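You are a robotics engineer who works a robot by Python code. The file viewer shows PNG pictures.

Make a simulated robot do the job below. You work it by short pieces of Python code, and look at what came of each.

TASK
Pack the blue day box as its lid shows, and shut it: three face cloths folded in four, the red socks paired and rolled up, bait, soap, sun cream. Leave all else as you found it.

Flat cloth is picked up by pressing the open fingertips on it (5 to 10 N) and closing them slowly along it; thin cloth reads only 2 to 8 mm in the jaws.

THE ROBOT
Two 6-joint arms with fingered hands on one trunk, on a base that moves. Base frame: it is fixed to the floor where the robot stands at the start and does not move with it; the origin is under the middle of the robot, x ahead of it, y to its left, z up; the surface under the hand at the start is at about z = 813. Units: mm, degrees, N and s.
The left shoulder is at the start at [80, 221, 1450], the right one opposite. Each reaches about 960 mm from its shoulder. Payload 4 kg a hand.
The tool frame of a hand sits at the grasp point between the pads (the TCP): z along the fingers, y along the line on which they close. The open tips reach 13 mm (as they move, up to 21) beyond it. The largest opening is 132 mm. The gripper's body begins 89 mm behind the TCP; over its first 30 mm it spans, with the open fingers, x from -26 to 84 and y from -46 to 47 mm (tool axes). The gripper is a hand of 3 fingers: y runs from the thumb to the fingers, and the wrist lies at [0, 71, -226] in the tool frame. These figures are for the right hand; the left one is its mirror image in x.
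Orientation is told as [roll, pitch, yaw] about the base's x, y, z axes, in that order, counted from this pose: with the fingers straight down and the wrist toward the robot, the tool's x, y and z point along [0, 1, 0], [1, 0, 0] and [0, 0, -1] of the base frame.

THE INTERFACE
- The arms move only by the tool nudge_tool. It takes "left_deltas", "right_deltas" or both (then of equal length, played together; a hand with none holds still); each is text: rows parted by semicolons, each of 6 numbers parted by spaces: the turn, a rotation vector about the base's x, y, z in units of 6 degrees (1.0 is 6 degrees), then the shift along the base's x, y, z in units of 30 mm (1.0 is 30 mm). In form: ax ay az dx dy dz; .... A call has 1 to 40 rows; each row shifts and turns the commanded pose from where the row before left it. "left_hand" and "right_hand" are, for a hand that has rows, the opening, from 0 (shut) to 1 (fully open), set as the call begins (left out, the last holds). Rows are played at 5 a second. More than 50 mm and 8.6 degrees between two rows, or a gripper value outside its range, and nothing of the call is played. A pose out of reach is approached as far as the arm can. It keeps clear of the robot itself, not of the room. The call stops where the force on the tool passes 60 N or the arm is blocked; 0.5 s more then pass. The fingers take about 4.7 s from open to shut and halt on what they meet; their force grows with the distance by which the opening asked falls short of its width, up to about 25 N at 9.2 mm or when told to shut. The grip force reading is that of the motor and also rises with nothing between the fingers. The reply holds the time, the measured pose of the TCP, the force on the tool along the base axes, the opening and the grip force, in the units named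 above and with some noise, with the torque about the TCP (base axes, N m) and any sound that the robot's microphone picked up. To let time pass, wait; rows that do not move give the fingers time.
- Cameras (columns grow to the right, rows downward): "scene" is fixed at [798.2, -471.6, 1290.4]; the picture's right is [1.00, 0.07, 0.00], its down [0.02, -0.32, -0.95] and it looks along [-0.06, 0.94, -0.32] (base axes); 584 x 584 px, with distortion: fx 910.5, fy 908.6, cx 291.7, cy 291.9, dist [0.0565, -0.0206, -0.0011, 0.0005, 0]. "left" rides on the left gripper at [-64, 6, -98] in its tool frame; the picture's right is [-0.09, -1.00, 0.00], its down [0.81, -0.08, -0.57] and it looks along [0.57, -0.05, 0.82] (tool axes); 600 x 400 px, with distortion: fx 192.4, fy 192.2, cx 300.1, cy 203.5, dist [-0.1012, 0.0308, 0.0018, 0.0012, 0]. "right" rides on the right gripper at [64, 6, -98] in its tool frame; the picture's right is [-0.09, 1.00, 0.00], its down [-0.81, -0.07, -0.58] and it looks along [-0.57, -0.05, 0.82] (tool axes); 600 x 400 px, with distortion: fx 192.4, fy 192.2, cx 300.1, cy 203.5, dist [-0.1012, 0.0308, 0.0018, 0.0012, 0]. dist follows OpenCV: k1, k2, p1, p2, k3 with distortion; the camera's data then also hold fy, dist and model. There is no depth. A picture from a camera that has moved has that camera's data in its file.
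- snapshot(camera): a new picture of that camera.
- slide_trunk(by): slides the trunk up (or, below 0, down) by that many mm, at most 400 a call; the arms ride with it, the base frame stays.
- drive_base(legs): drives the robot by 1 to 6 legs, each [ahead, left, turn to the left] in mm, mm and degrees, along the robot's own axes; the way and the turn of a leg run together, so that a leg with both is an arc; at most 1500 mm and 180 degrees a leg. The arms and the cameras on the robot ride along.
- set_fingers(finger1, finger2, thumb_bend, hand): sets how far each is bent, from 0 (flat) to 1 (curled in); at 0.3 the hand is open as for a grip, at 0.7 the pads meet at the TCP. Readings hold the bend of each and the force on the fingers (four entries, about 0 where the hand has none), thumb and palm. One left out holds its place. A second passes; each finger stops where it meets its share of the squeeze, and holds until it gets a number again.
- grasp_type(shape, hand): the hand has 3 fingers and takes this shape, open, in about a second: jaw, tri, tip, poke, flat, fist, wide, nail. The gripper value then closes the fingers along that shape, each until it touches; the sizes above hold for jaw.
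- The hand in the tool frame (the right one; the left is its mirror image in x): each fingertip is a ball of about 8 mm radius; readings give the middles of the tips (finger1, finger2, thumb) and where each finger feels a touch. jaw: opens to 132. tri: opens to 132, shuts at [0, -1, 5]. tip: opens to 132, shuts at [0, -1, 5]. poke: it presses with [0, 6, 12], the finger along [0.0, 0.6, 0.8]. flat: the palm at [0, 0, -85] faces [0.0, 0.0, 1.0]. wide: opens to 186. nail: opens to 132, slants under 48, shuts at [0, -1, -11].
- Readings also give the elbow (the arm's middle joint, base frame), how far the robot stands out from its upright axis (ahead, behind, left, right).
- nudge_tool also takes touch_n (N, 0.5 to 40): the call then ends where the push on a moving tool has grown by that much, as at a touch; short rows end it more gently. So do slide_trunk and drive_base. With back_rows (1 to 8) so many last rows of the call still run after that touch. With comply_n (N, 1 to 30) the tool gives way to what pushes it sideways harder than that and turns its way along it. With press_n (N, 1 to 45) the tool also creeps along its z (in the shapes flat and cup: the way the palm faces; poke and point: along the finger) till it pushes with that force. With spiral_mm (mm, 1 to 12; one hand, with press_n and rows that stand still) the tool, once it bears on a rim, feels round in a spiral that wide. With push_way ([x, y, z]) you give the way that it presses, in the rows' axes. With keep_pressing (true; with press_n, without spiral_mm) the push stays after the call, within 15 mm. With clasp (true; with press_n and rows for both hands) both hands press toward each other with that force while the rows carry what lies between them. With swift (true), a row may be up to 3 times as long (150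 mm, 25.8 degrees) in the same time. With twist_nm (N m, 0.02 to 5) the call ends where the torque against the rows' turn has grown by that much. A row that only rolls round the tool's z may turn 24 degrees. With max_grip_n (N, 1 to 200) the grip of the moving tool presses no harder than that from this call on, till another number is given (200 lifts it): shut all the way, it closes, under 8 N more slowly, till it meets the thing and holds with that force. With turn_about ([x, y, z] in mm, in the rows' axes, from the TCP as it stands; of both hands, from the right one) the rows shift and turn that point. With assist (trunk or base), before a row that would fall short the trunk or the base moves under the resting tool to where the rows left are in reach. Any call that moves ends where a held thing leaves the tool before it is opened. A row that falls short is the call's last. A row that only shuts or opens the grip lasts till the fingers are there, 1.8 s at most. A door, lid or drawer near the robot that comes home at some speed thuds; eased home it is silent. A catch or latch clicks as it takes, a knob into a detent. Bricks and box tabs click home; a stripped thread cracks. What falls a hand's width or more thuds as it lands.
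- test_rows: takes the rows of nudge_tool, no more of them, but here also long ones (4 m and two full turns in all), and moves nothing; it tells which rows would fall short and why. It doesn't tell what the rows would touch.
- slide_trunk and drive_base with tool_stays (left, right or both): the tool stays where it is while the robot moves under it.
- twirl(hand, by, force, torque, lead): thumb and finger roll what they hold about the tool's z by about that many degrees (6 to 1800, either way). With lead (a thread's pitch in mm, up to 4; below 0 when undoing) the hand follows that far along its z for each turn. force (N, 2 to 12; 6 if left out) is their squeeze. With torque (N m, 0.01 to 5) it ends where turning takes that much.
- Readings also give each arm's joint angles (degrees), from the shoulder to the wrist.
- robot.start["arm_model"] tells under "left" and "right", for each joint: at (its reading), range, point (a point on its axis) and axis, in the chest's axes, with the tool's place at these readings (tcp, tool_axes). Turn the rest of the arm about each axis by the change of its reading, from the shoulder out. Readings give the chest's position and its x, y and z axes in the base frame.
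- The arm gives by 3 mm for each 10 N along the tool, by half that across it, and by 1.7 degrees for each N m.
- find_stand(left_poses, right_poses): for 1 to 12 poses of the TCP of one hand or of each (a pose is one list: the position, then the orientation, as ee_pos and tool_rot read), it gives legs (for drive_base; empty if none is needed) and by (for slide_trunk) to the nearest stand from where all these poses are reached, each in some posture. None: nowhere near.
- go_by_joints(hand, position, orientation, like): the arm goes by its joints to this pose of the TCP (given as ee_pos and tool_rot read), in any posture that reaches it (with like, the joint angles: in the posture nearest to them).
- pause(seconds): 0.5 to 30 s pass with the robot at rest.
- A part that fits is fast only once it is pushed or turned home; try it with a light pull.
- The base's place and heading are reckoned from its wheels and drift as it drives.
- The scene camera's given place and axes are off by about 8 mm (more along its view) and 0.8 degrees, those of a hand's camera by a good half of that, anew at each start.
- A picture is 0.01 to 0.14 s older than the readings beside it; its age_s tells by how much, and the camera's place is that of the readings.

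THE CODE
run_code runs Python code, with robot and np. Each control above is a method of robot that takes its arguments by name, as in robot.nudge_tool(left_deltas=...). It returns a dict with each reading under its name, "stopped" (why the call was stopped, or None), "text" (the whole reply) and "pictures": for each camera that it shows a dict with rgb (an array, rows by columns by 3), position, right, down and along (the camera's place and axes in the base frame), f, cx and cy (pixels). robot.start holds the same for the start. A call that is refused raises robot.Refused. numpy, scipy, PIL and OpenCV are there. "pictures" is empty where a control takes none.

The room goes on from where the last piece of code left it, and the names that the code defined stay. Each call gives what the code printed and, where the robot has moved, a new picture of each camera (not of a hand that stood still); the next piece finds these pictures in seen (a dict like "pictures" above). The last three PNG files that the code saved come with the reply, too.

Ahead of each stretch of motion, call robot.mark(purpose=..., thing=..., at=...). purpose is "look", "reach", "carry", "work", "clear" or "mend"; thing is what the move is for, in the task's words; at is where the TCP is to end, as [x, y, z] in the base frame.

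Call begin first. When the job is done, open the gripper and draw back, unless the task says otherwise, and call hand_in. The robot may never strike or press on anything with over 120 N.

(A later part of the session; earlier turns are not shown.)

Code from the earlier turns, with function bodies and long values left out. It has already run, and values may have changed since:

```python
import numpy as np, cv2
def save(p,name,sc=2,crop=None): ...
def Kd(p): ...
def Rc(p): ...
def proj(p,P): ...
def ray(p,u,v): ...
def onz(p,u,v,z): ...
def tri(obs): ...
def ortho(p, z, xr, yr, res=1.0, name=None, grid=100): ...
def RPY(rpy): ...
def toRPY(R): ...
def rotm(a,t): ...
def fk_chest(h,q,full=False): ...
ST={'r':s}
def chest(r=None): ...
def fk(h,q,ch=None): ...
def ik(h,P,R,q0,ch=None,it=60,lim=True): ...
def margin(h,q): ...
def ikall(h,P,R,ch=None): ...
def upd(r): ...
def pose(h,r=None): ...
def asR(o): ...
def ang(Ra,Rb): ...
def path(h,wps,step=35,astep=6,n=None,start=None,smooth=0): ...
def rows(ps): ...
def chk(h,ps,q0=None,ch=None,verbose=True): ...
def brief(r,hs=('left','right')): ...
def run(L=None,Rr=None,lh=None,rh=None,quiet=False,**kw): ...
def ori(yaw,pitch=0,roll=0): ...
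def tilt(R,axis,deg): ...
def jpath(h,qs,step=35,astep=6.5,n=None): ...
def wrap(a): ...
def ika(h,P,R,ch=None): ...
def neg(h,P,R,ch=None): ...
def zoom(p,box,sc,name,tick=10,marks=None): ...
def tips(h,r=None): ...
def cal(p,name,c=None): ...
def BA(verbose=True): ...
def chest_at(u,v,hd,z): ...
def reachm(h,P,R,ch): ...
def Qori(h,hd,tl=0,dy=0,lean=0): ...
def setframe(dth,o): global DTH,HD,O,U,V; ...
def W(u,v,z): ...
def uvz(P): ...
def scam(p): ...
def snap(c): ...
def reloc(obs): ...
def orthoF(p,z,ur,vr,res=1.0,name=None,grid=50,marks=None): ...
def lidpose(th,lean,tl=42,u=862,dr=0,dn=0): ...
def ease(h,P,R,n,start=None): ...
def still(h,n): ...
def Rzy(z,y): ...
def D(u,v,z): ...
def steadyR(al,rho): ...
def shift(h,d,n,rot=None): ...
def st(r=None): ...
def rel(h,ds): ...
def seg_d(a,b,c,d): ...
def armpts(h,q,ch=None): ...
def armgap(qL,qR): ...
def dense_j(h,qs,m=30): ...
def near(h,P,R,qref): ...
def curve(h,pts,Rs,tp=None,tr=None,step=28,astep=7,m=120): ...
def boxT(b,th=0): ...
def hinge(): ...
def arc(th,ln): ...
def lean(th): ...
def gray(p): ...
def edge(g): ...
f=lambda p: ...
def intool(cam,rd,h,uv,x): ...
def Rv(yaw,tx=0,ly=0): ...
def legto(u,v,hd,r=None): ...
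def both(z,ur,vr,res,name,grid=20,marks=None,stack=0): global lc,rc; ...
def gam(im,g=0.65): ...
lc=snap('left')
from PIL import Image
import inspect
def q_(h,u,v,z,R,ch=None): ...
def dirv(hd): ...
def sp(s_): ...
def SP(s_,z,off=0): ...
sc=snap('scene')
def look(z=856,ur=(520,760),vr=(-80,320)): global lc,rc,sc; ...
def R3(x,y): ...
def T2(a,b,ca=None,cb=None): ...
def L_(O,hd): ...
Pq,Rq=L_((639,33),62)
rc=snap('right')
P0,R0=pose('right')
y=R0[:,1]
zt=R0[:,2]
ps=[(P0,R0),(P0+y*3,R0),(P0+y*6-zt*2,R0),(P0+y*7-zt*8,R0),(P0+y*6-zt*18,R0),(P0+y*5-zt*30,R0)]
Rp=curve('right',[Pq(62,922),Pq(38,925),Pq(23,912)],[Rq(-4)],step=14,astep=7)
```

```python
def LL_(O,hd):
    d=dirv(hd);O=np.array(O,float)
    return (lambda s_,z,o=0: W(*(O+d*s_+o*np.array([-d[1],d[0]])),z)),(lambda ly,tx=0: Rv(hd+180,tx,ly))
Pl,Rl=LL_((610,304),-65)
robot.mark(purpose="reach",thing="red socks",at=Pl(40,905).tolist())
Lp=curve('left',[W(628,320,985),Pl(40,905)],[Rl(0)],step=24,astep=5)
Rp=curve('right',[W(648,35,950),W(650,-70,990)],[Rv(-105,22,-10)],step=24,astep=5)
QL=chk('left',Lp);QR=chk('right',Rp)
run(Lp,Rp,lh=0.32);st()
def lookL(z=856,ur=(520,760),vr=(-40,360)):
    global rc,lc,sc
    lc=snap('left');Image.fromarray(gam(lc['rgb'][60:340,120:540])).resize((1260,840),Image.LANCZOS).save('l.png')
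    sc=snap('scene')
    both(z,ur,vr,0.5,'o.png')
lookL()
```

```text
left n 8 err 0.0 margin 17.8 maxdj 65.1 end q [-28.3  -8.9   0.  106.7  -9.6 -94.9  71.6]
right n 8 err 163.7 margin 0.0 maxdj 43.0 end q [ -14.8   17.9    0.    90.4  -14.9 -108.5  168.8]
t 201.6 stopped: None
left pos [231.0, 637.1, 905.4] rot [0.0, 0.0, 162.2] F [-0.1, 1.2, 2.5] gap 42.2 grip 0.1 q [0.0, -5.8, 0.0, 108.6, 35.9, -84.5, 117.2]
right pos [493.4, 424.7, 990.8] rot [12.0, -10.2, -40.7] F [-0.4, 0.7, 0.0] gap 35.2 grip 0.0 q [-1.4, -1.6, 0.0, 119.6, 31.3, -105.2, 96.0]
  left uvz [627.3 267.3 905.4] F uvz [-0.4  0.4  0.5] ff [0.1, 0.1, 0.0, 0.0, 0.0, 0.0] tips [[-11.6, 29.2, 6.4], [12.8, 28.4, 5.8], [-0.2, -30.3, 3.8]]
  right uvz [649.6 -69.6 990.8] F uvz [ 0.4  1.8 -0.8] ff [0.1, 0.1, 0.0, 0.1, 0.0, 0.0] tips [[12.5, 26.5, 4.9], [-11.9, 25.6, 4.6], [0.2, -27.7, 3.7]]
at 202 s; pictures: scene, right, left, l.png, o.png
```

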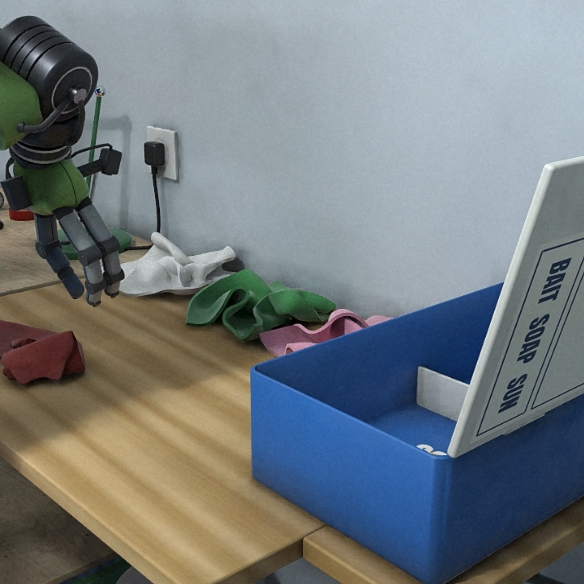

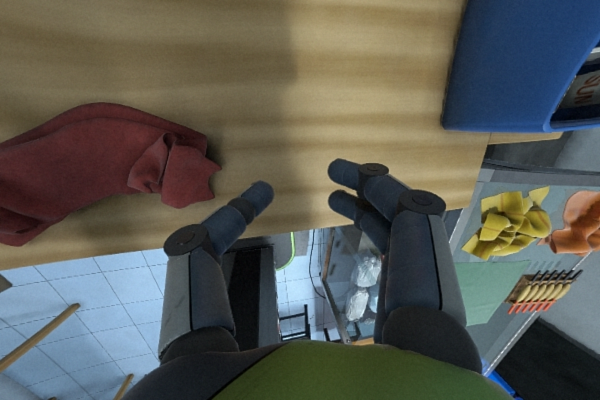

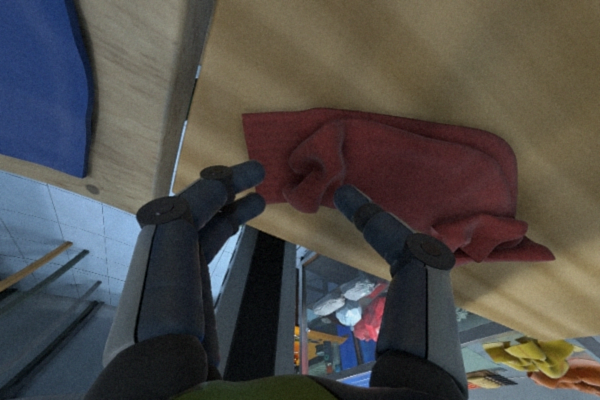

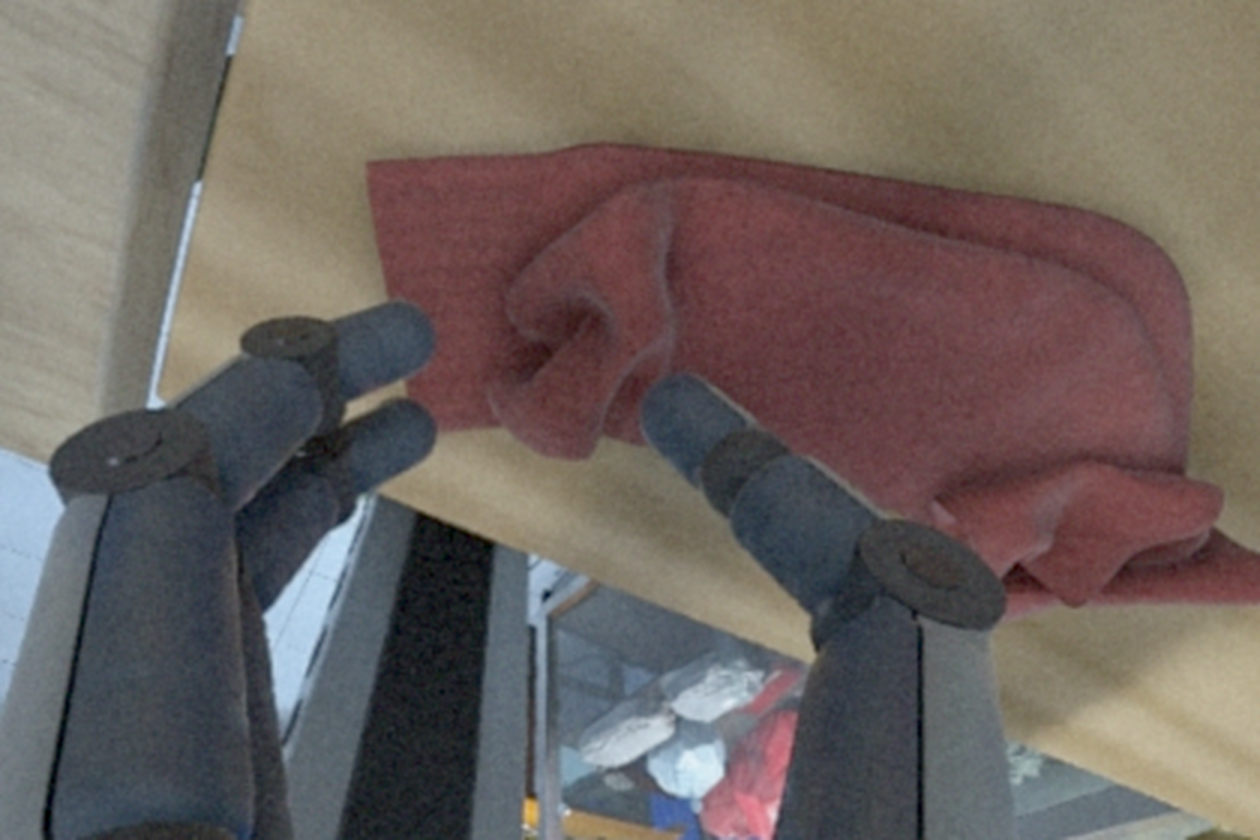

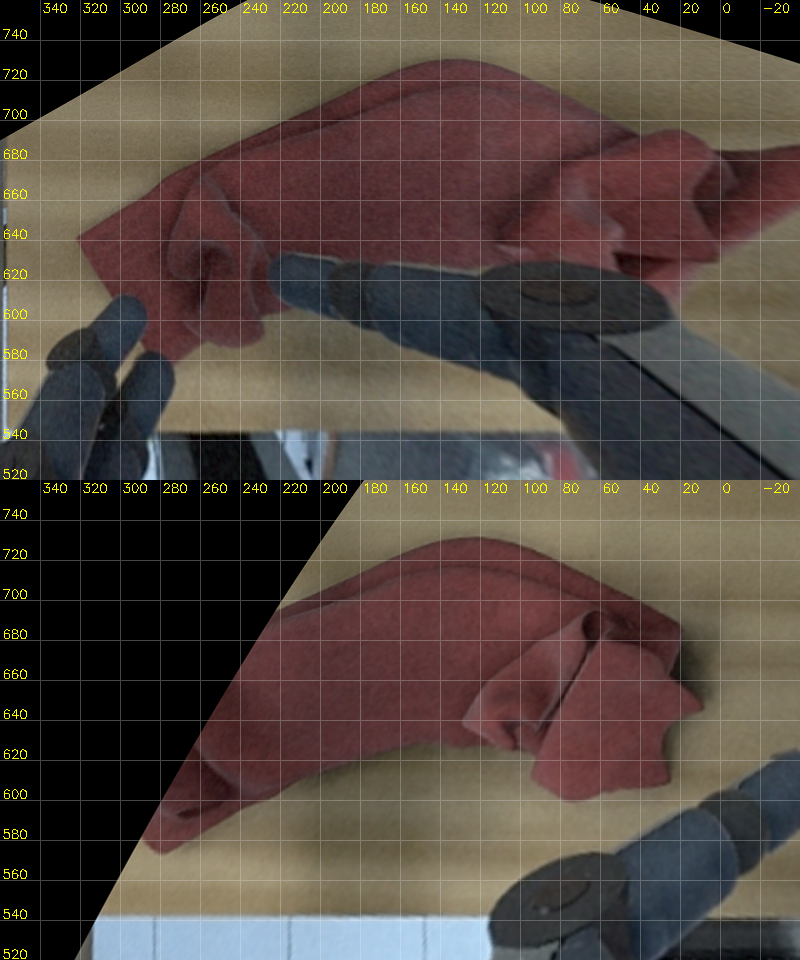

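```python
import types,builtins
used={}
for nm_,f_ in list(globals().items()):
    if isinstance(f_,types.FunctionType) and f_.__globals__ is globals():
        def names(co):
            o=set(co.co_names)
            for k in co.co_consts:
                if isinstance(k,types.CodeType): o|=names(k)
            return o
        for g_ in names(f_.__code__):
            if g_ in globals() and not isinstance(globals()[g_],(types.FunctionType,types.ModuleType,type)):
                used.setdefault(g_,[]).append(nm_)
for k_,v_ in used.items(): print(k_,v_)
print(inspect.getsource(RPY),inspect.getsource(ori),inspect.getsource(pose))
R0=np.array([[0,1,0],[1,0,0],[0,0,-1.]])
chk('left',still('left',1));chk('right',still('right',1))
```

```text
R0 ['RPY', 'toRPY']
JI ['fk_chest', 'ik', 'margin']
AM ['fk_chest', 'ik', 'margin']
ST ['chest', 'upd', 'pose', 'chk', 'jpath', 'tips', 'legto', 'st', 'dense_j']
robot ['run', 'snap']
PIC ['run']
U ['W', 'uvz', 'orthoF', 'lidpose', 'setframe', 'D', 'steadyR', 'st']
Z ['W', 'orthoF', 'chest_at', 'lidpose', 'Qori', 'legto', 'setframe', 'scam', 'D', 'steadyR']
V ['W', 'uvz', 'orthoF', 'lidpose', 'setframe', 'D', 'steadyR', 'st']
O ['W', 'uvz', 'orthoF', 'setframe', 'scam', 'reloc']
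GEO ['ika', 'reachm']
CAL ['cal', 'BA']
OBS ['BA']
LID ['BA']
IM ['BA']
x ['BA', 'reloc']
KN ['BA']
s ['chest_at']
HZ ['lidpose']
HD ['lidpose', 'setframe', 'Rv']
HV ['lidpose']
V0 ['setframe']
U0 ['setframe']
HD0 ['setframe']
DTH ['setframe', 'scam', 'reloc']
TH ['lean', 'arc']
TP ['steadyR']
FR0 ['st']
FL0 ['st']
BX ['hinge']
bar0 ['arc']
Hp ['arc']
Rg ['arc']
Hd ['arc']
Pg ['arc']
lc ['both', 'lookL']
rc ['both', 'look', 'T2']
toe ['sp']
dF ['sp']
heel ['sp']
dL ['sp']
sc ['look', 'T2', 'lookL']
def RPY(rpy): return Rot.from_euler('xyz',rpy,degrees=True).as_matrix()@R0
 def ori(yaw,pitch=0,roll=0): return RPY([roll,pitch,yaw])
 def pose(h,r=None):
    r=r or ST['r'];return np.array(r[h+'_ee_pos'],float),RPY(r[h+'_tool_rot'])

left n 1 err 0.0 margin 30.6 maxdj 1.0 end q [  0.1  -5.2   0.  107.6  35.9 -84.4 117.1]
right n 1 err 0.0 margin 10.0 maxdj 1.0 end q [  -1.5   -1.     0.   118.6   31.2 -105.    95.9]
at 202 s; pictures: none, as the robot has not moved
```

```python
Pl,Rl=LL_((609,302),-62)
robot.mark(purpose="work",thing="red socks",at=Pl(41,867).tolist())
run(ease('left',Pl(41,870),Rl(0),4),lh=0.34,quiet=True)
run(still('left',4),press_n=10,quiet=True);st()
print(np.array([uvz(t) for t in tips('left')]))
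dd=np.r_[dirv(-62),0]
run(rel('left',[tuple(dd*k) for k in (1,3.5,6,9,12,15,18,20,21,21)]),lh=0,press_n=10);st()
lookL()
```

```text
left uvz [628.1 265.8 867.2] F uvz [-1.3 -0.4  4.2] ff [0.0, 0.0, 0.0, 0.0, 0.0, 0.1] tips [[-11.8, 31.1, 5.6], [12.3, 30.2, 4.6], [0.3, -32.7, 4.4]]
  right uvz [649.2 -69.6 990.8] F uvz [ 0.3  1.5 -0.4] ff [0.0, 0.0, 0.0, 0.1, 0.0, 0.0] tips [[12.5, 26.5, 4.9], [-11.9, 25.6, 4.6], [0.2, -27.7, 3.7]]
[[624.  298.8 861.5]
 [603.1 286.7 862.5]
 [643.2 236.8 862.9]]
t 207.2 stopped: stopped in row 10 (left hand): the held thing left the tool; the commanded pose is now the measured one
left pos [253.4, 632.5, 867.6] rot [-0.3, 0.2, 165.2] F [-0.4, 0.5, 3.5] gap 3.5 grip 25.1 q [-3.5, -4.9, 0.0, 101.3, 34.5, -75.3, 118.7]
  left uvz [639.2 247.7 867.6] F uvz [-1.1  0.2  1.5] ff [0.0, 0.1, 0.0, 0.1, 0.0, 0.0] tips [[-11.7, 5.8, 5.5], [12.1, 5.4, 4.6], [-0.2, -12.5, 2.8]]
  right uvz [650.  -69.3 990.4] F uvz [ 0.9  1.7 -0.5] ff [0.0, 0.0, 0.1, 0.0, 0.1, 0.0] tips [[12.5, 26.5, 4.9], [-11.9, 25.6, 4.6], [0.2, -27.7, 3.7]]
at 208 s; pictures: scene, left, l.png, o.png
```

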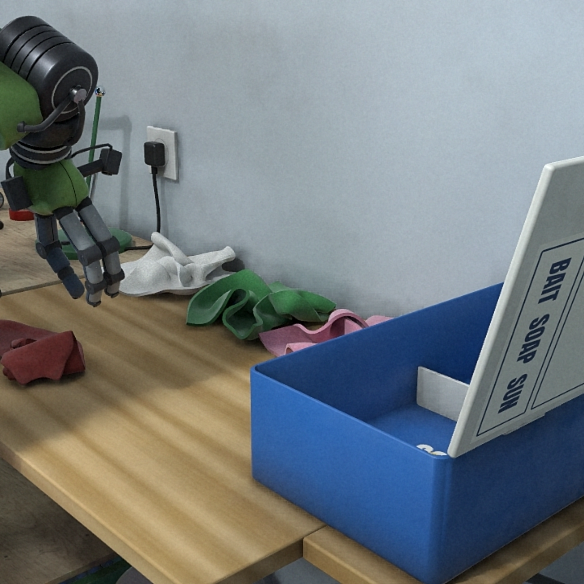

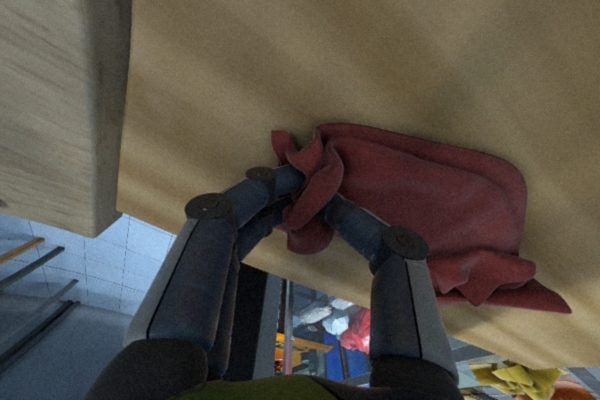

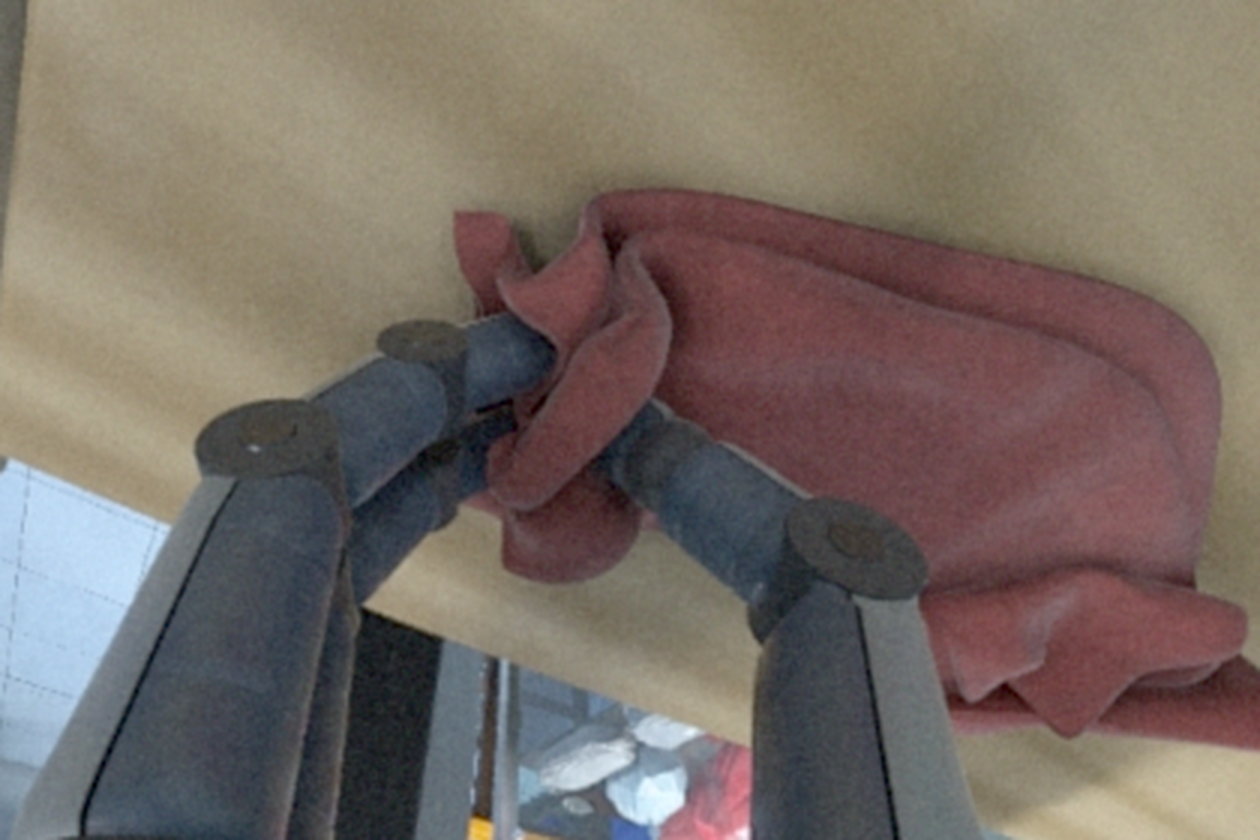

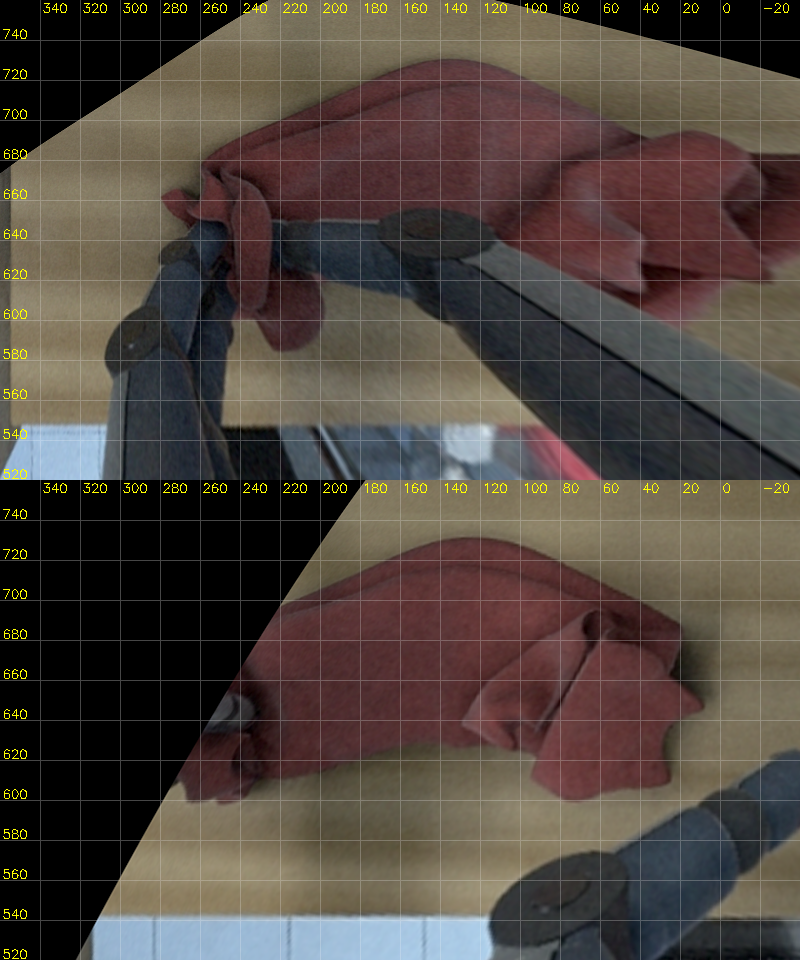

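```python
Pl,Rl=LL_((639-62*dirv(-65)[0],248-62*dirv(-65)[1]),-65)
robot.mark(purpose="work",thing="red socks",at=Pl(114,883).tolist())
Lp=curve('left',[Pl(66,885),Pl(85,898),Pl(105,893),Pl(114,883)],[Rl(62)],step=12,astep=6)
QL=chk('left',Lp);print(armgap(QL[-1],np.array(ST['r']['right_joint angles'])))
run(Lp);st()
lookL()
zoom(rc,(0,90,240,260),5,'z1.png')
```

```text
left n 11 err 0.0 margin 18.4 maxdj 13.6 end q [-30.4  32.8   0.   42.1 -12.3 -93.3 146.5]
143.89346469320427
t 210.5 stopped: None
left pos [303.8, 616.0, 883.3] rot [0.0, -61.9, 162.3] F [-0.5, 0.1, 1.9] gap 3.5 grip 24.5 q [-30.7, 31.7, 0.0, 44.5, -12.2, -94.4, 146.7]
  left uvz [661.3 199.5 883.3] F uvz [-1.5 -0.  -0.1] ff [0.1, 0.0, 0.0, 0.1, 0.1, 0.0] tips [[-12.3, 3.8, 5.8], [12.1, 5.4, 4.6], [0.2, -8.8, 0.9]]
  right uvz [649.6 -70.  990.4] F uvz [ 0.5  1.1 -0.5] ff [0.0, 0.0, 0.1, 0.0, 0.0, 0.0] tips [[12.5, 26.5, 4.9], [-11.9, 25.6, 4.6], [0.2, -27.7, 3.7]]
at 211 s; pictures: scene, left, l.png, o.png, z1.png
```

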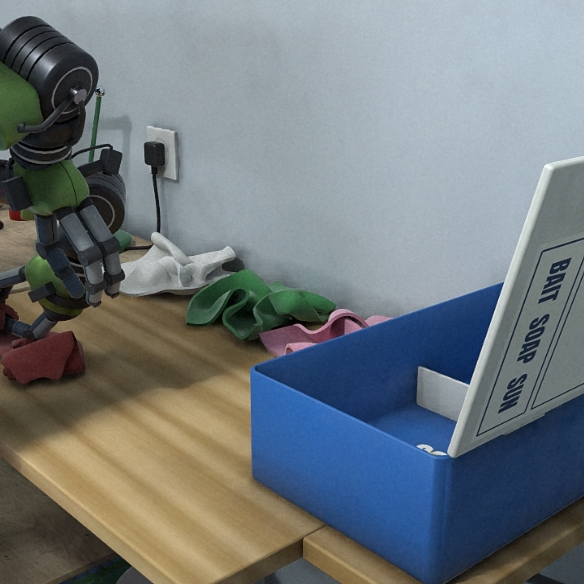

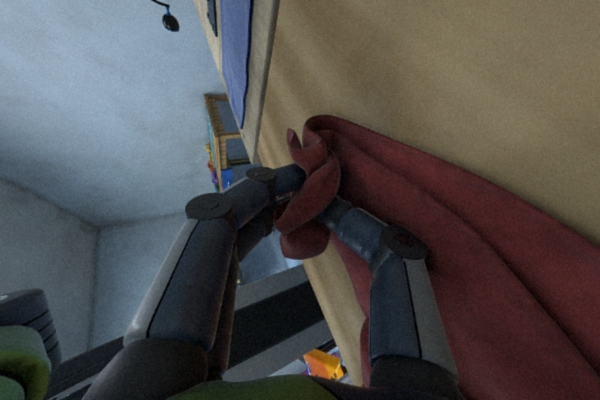

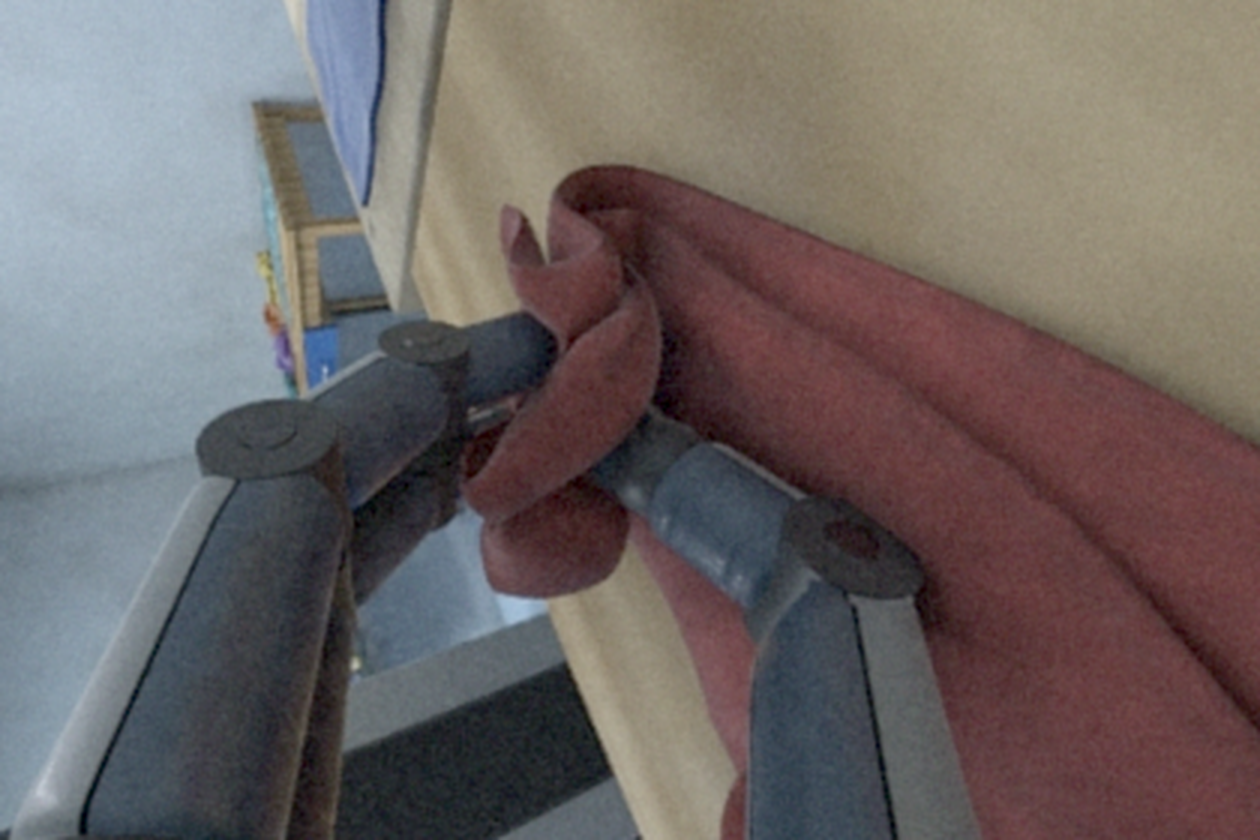

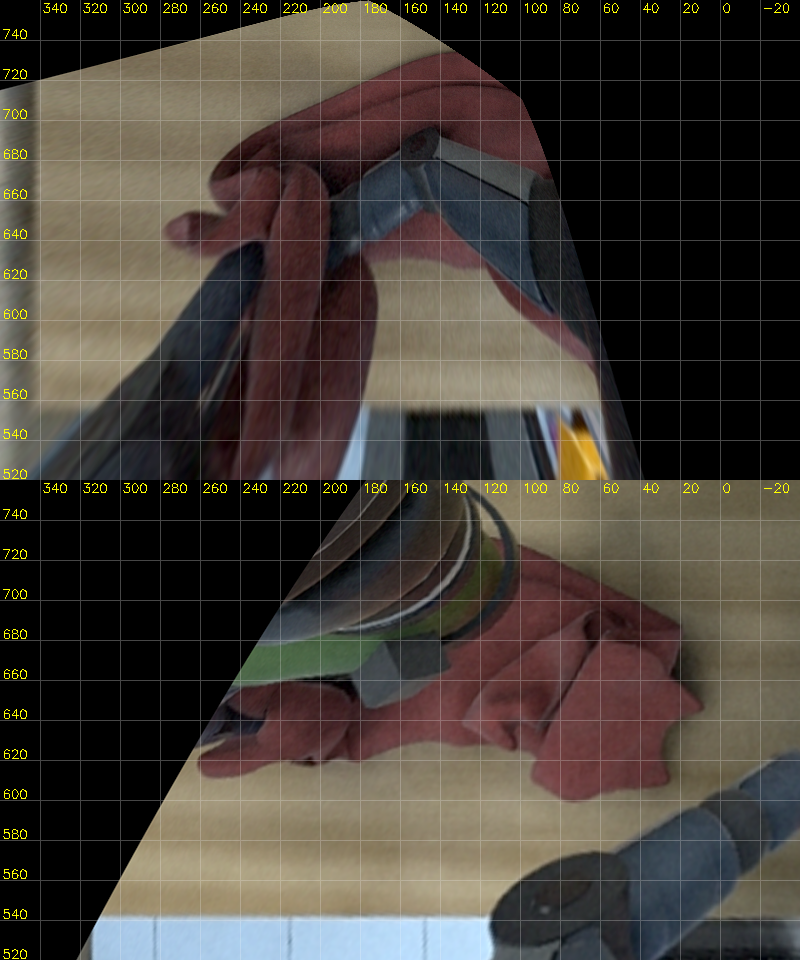

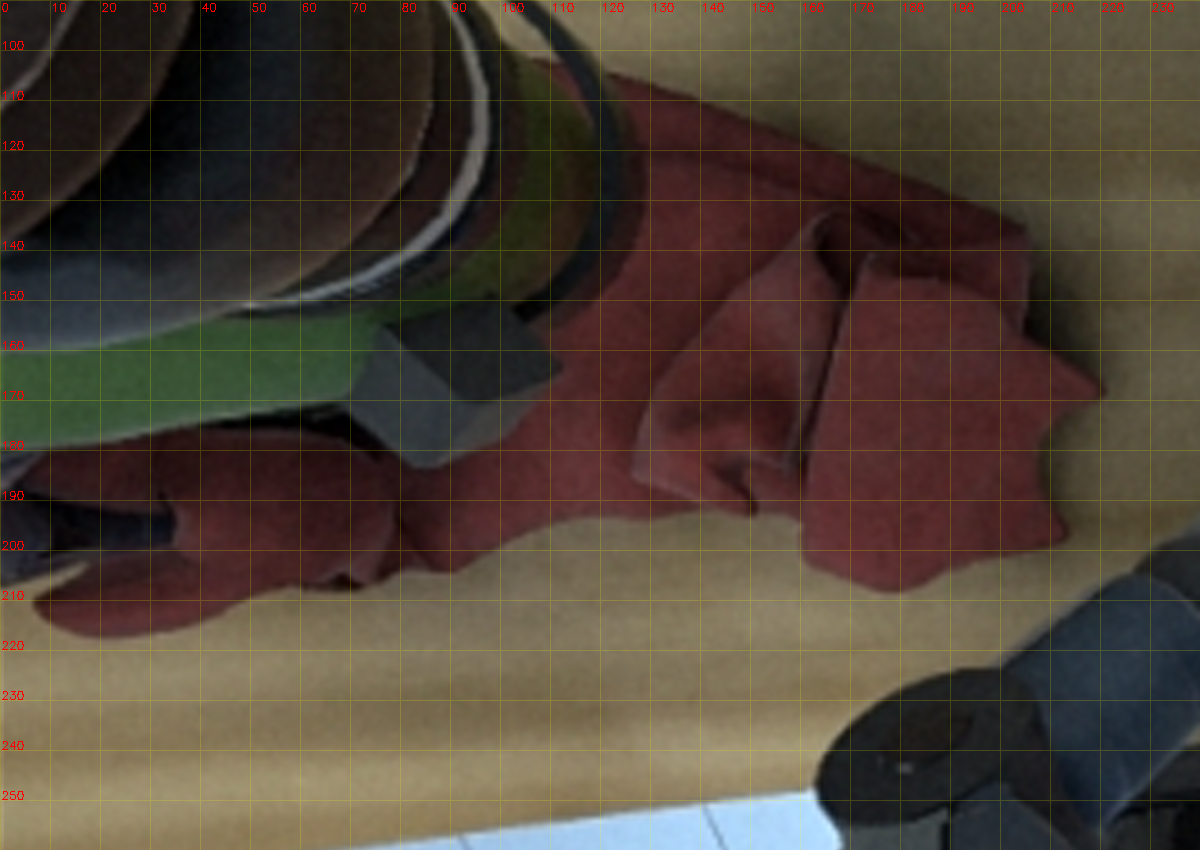

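```python
def release(h,op,P=None,out=32):
    Pa,Ra=pose(h);ya=Ra[:,1];za=Ra[:,2];g=op*132/2
    ps_=[(Pa,Ra),(Pa+ya*0.25*g,Ra),(Pa+ya*0.5*g-za*1,Ra),(Pa+ya*0.72*g-za*3,Ra),(Pa+ya*0.8*g-za*10,Ra),(Pa+ya*0.8*g-za*20,Ra),(Pa+ya*0.8*g-za*out,Ra)]
    return run(ps_,None,lh=op,quiet=True) if h=='left' else run(None,ps_,rh=op,quiet=True)
run(path('left',[(Pl(124,883),Rl(62)),(Pl(130,879),Rl(62))],n=3),quiet=True)
release('left',0.18)
Lp=curve('left',[Pl(145,925),Pl(122,928),Pl(108,915)],[Rl(0)],step=14,astep=7)
run(Lp,lh=0.27);st()
lookL()
zoom(rc,(0,90,240,260),5,'z1.png')
```

```text
t 216.8 stopped: None
left pos [295.3, 619.4, 914.7] rot [-0.2, 0.4, 162.1] F [0.2, 0.9, 2.0] gap 35.0 grip 0.1 q [-8.9, -0.5, 0.0, 104.5, 33.0, -80.3, 124.9]
  left uvz [658.  208.  914.7] F uvz [-0.4  0.   0. ] ff [0.1, 0.0, 0.1, 0.0, 0.0, 0.0] tips [[-12.0, 26.1, 5.1], [11.7, 26.7, 5.7], [0.3, -26.6, 3.4]]
  right uvz [650.1 -69.6 990.2] F uvz [ 0.5  0.8 -1.3] ff [0.0, 0.1, 0.0, 0.0, 0.0, 0.0] tips [[12.5, 26.5, 4.9], [-11.9, 25.6, 4.6], [0.2, -27.7, 3.7]]
at 217 s; pictures: scene, left, l.png, o.png, z1.png
```

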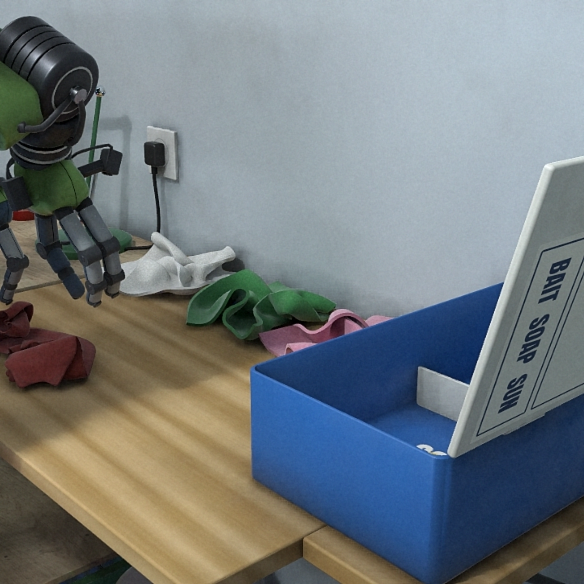

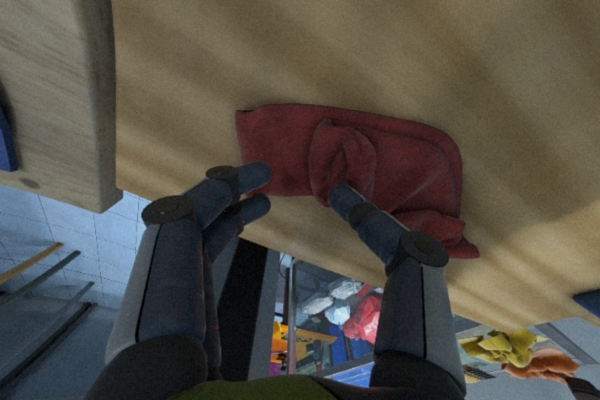

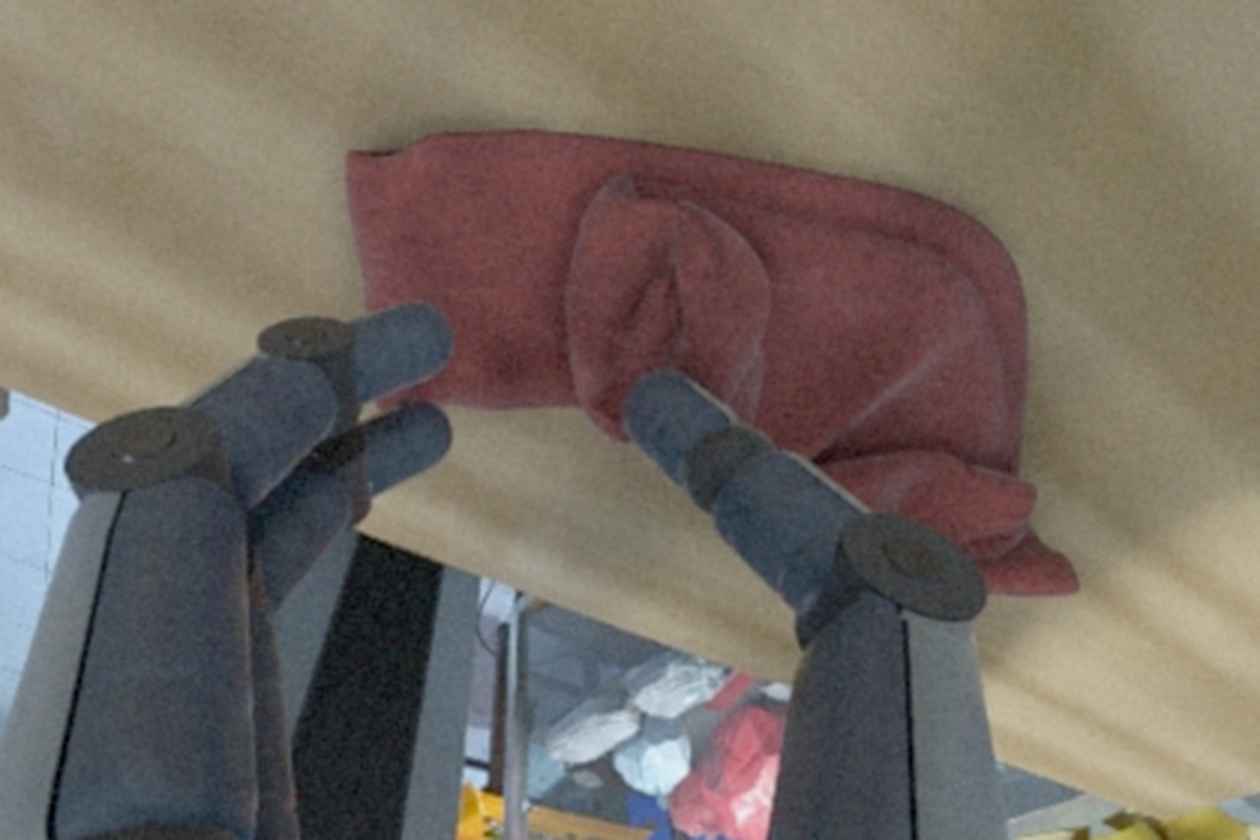

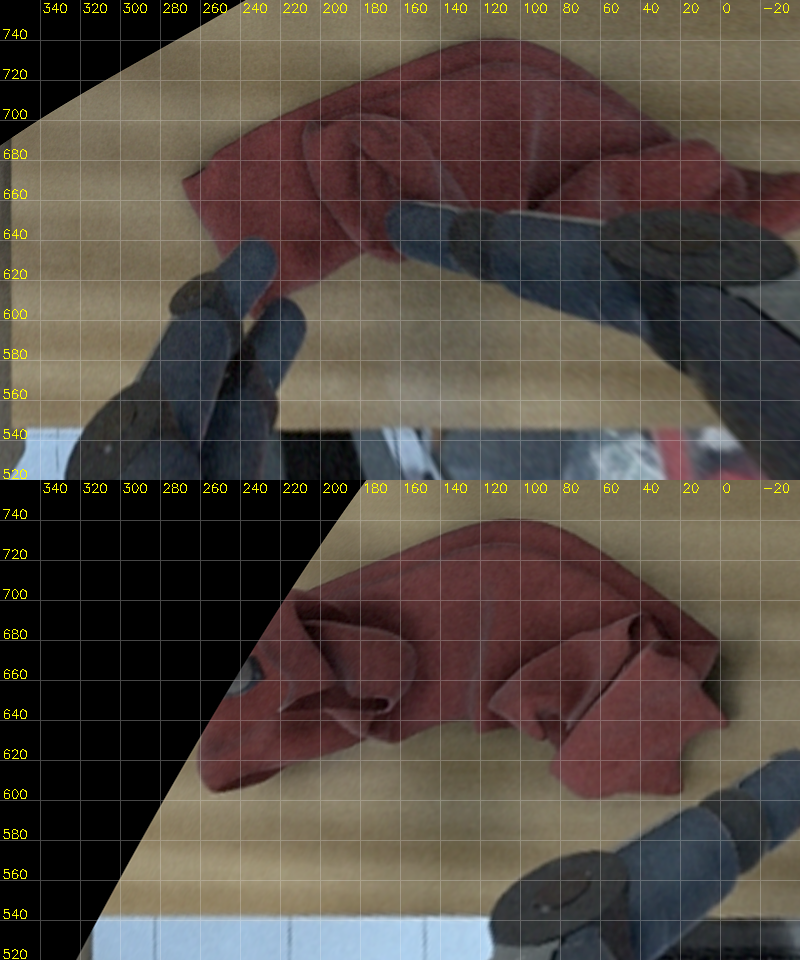

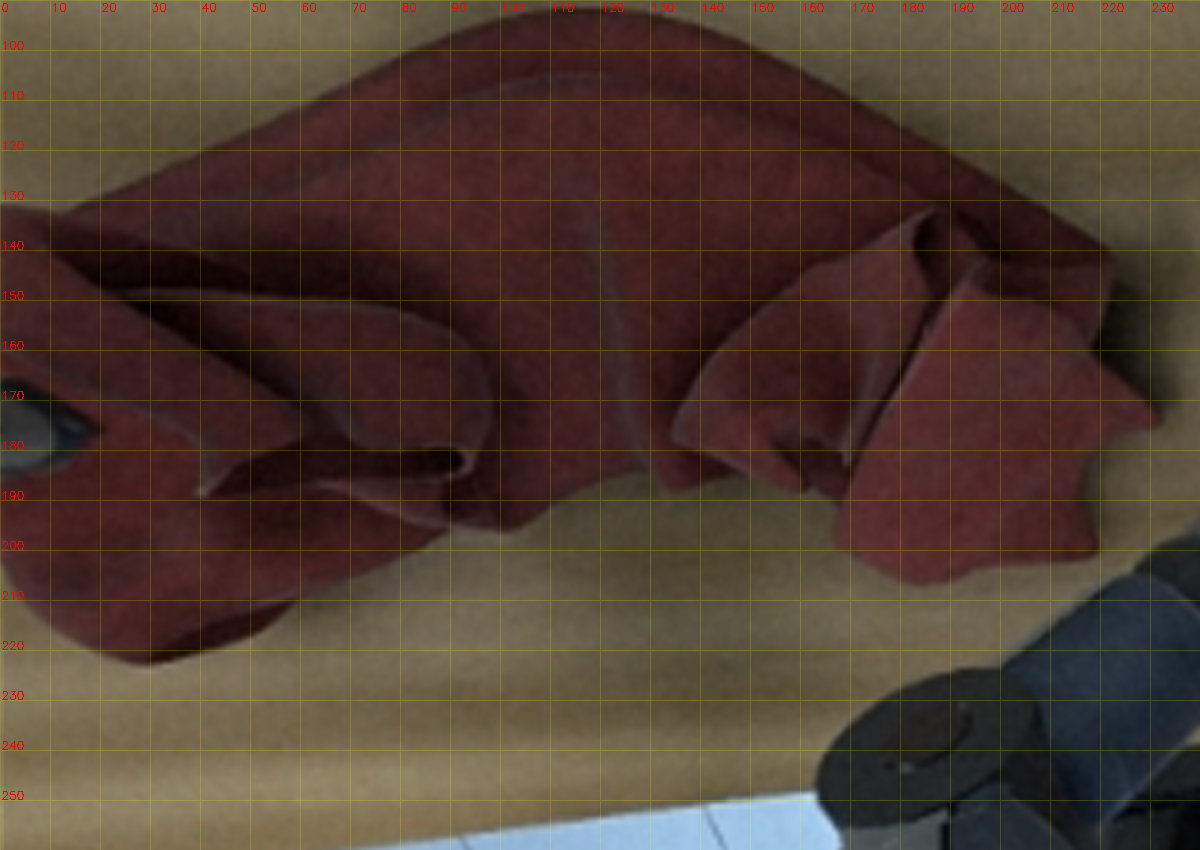

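```python
Pl,Rl=LL_((638,251),-63)
robot.mark(purpose="mend",thing="red socks",at=Pl(13,867).tolist())
Lp=curve('left',[Pl(24,903),Pl(13,885),Pl(13,871)],[Rl(0)],step=13)
run(Lp,lh=0.22,quiet=True)
run(still('left',4),press_n=9,quiet=True);st()
lc=snap('left');Image.fromarray(gam(lc['rgb'][60:340,120:540])).resize((840,560),Image.LANCZOS).save('l0.png')
dd=np.r_[dirv(-63),0]
run(rel('left',[tuple(dd*k) for k in (1,3.5,6,9,11,12,12)]),lh=0,press_n=9);st()
lookL()
```

```text
left uvz [643.7 238.2 866.5] F uvz [-0.5  0.7  0.6] ff [0.1, 0.1, 0.0, 0.0, 0.1, 0.0] tips [[-12.0, 22.2, 5.8], [11.9, 22.1, 4.5], [0.4, -24.1, 3.9]]
  right uvz [649.9 -69.3 990.4] F uvz [ 0.4  0.8 -1.3] ff [0.0, 0.0, 0.0, 0.0, 0.1, 0.0] tips [[12.5, 26.5, 4.9], [-11.9, 25.6, 4.6], [0.2, -27.7, 3.7]]
t 222.3 stopped: None
left pos [275.0, 626.5, 866.0] rot [0.0, 0.1, 164.1] F [-2.3, 2.0, 9.9] gap 0.0 grip 17.3 q [-6.4, -2.7, 0.0, 98.7, 34.0, -74.3, 120.1]
  left uvz [649.4 227.8 866. ] F uvz [-1.3  2.6  7.9] ff [1.2, 0.1, 0.0, 0.0, 0.1, 0.0] tips [[-12.1, 6.7, 6.9], [12.1, 8.8, 6.3], [-0.3, -11.0, 3.9]]
  right uvz [649.8 -69.1 990.4] F uvz [ 0.5  0.8 -1.3] ff [0.0, 0.0, 0.0, 0.1, 0.1, 0.0] tips [[12.5, 26.5, 4.9], [-11.9, 25.6, 4.6], [0.2, -27.7, 3.7]]
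at 225 s; pictures: scene, left, l0.png, l.png, o.png
```

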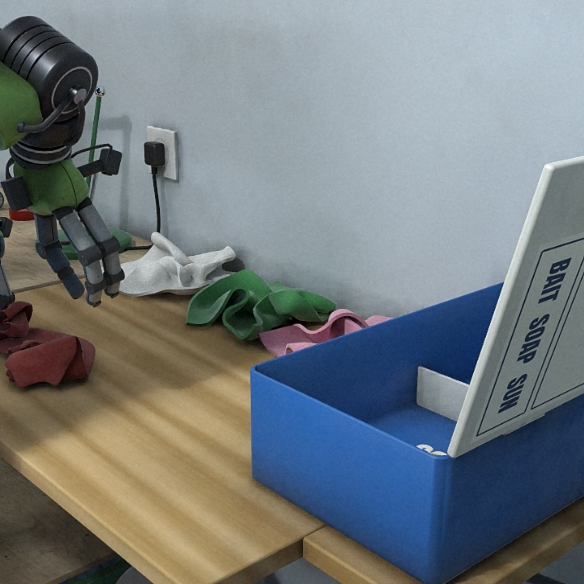

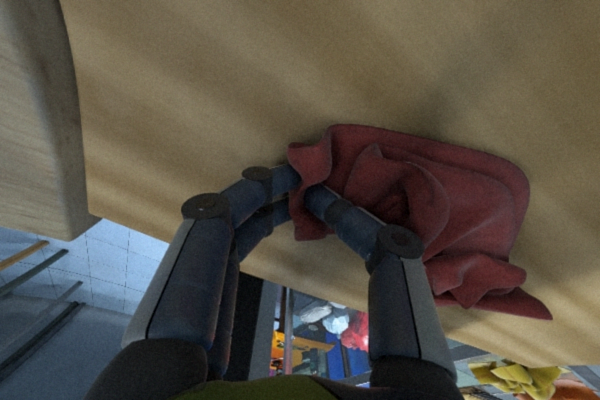

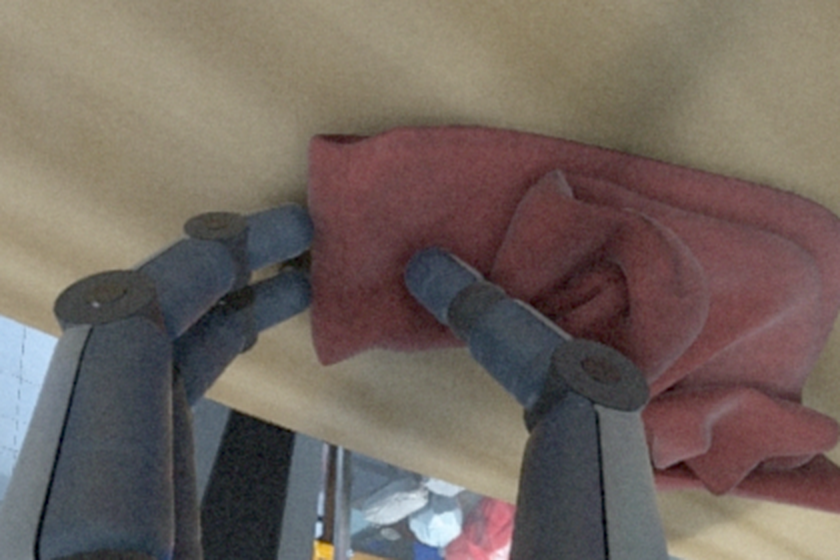

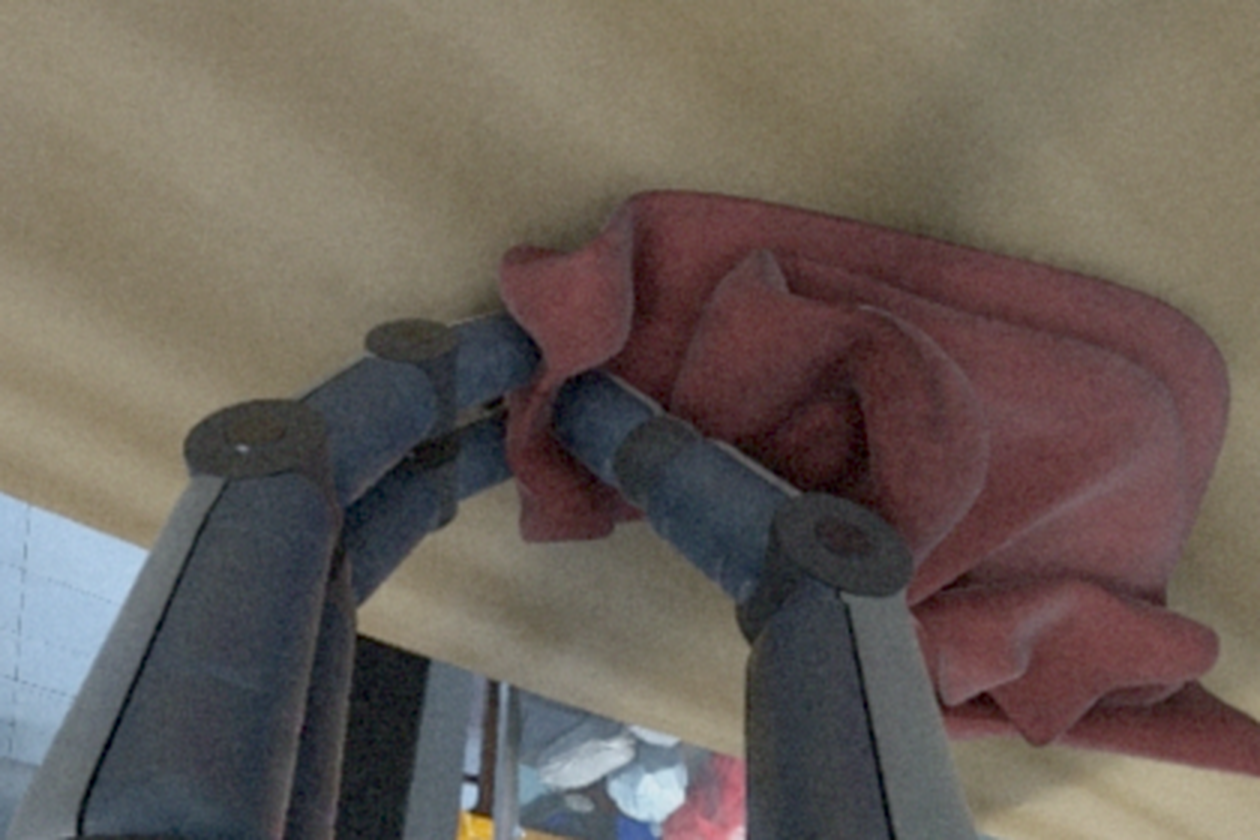

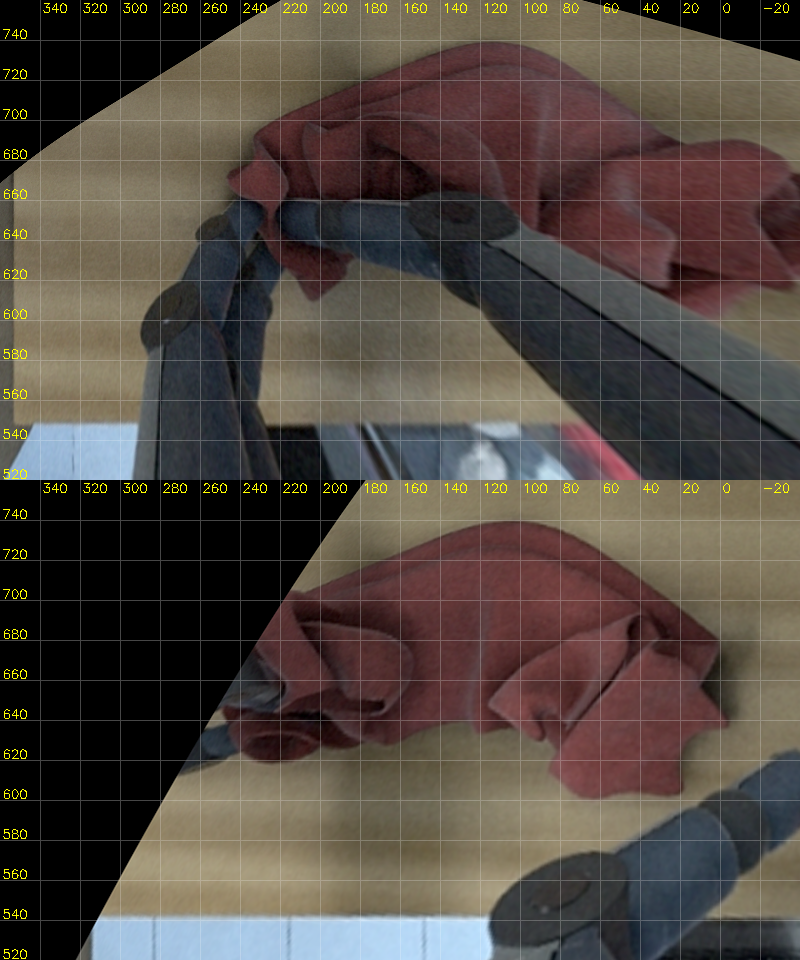

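```python
robot.mark(purpose="work",thing="red socks",at=Pl(112,888).tolist())
Lp=curve('left',[Pl(29,888),Pl(48,909),Pl(78,911),Pl(102,899),Pl(112,888)],[Rl(40)],step=14,astep=6)
QL=chk('left',Lp);print(armgap(QL[-1],np.array(ST['r']['right_joint angles'])))
run(Lp);st()
lookL()
zoom(rc,(0,90,240,260),5,'z1.png')
```

```text
left n 9 err 0.0 margin 24.4 maxdj 9.6 end q [-28.6  27.1   0.   60.9   0.1 -88.2 145.5]
159.04505483663394
t 228.1 stopped: None
left pos [358.1, 602.6, 885.0] rot [-0.2, -40.4, 164.6] F [-0.6, 0.0, 0.6] gap 1.0 grip 25.2 q [-29.1, 26.4, 0.0, 61.9, -0.4, -88.5, 146.2]
  left uvz [688.3 150.5 885. ] F uvz [-1.6 -0.  -1.4] ff [0.0, 0.0, 0.0, 0.1, 0.1, 0.1] tips [[-11.8, 6.0, 4.7], [11.8, 6.4, 4.8], [0.0, -8.6, 2.4]]
  right uvz [649.6 -69.7 990.5] F uvz [ 0.5  1.  -0.7] ff [0.0, 0.0, 0.1, 0.0, 0.0, 0.0] tips [[12.5, 26.5, 4.9], [-11.9, 25.6, 4.6], [0.2, -27.7, 3.7]]
at 228 s; pictures: scene, left, l.png, o.png, z1.png
```

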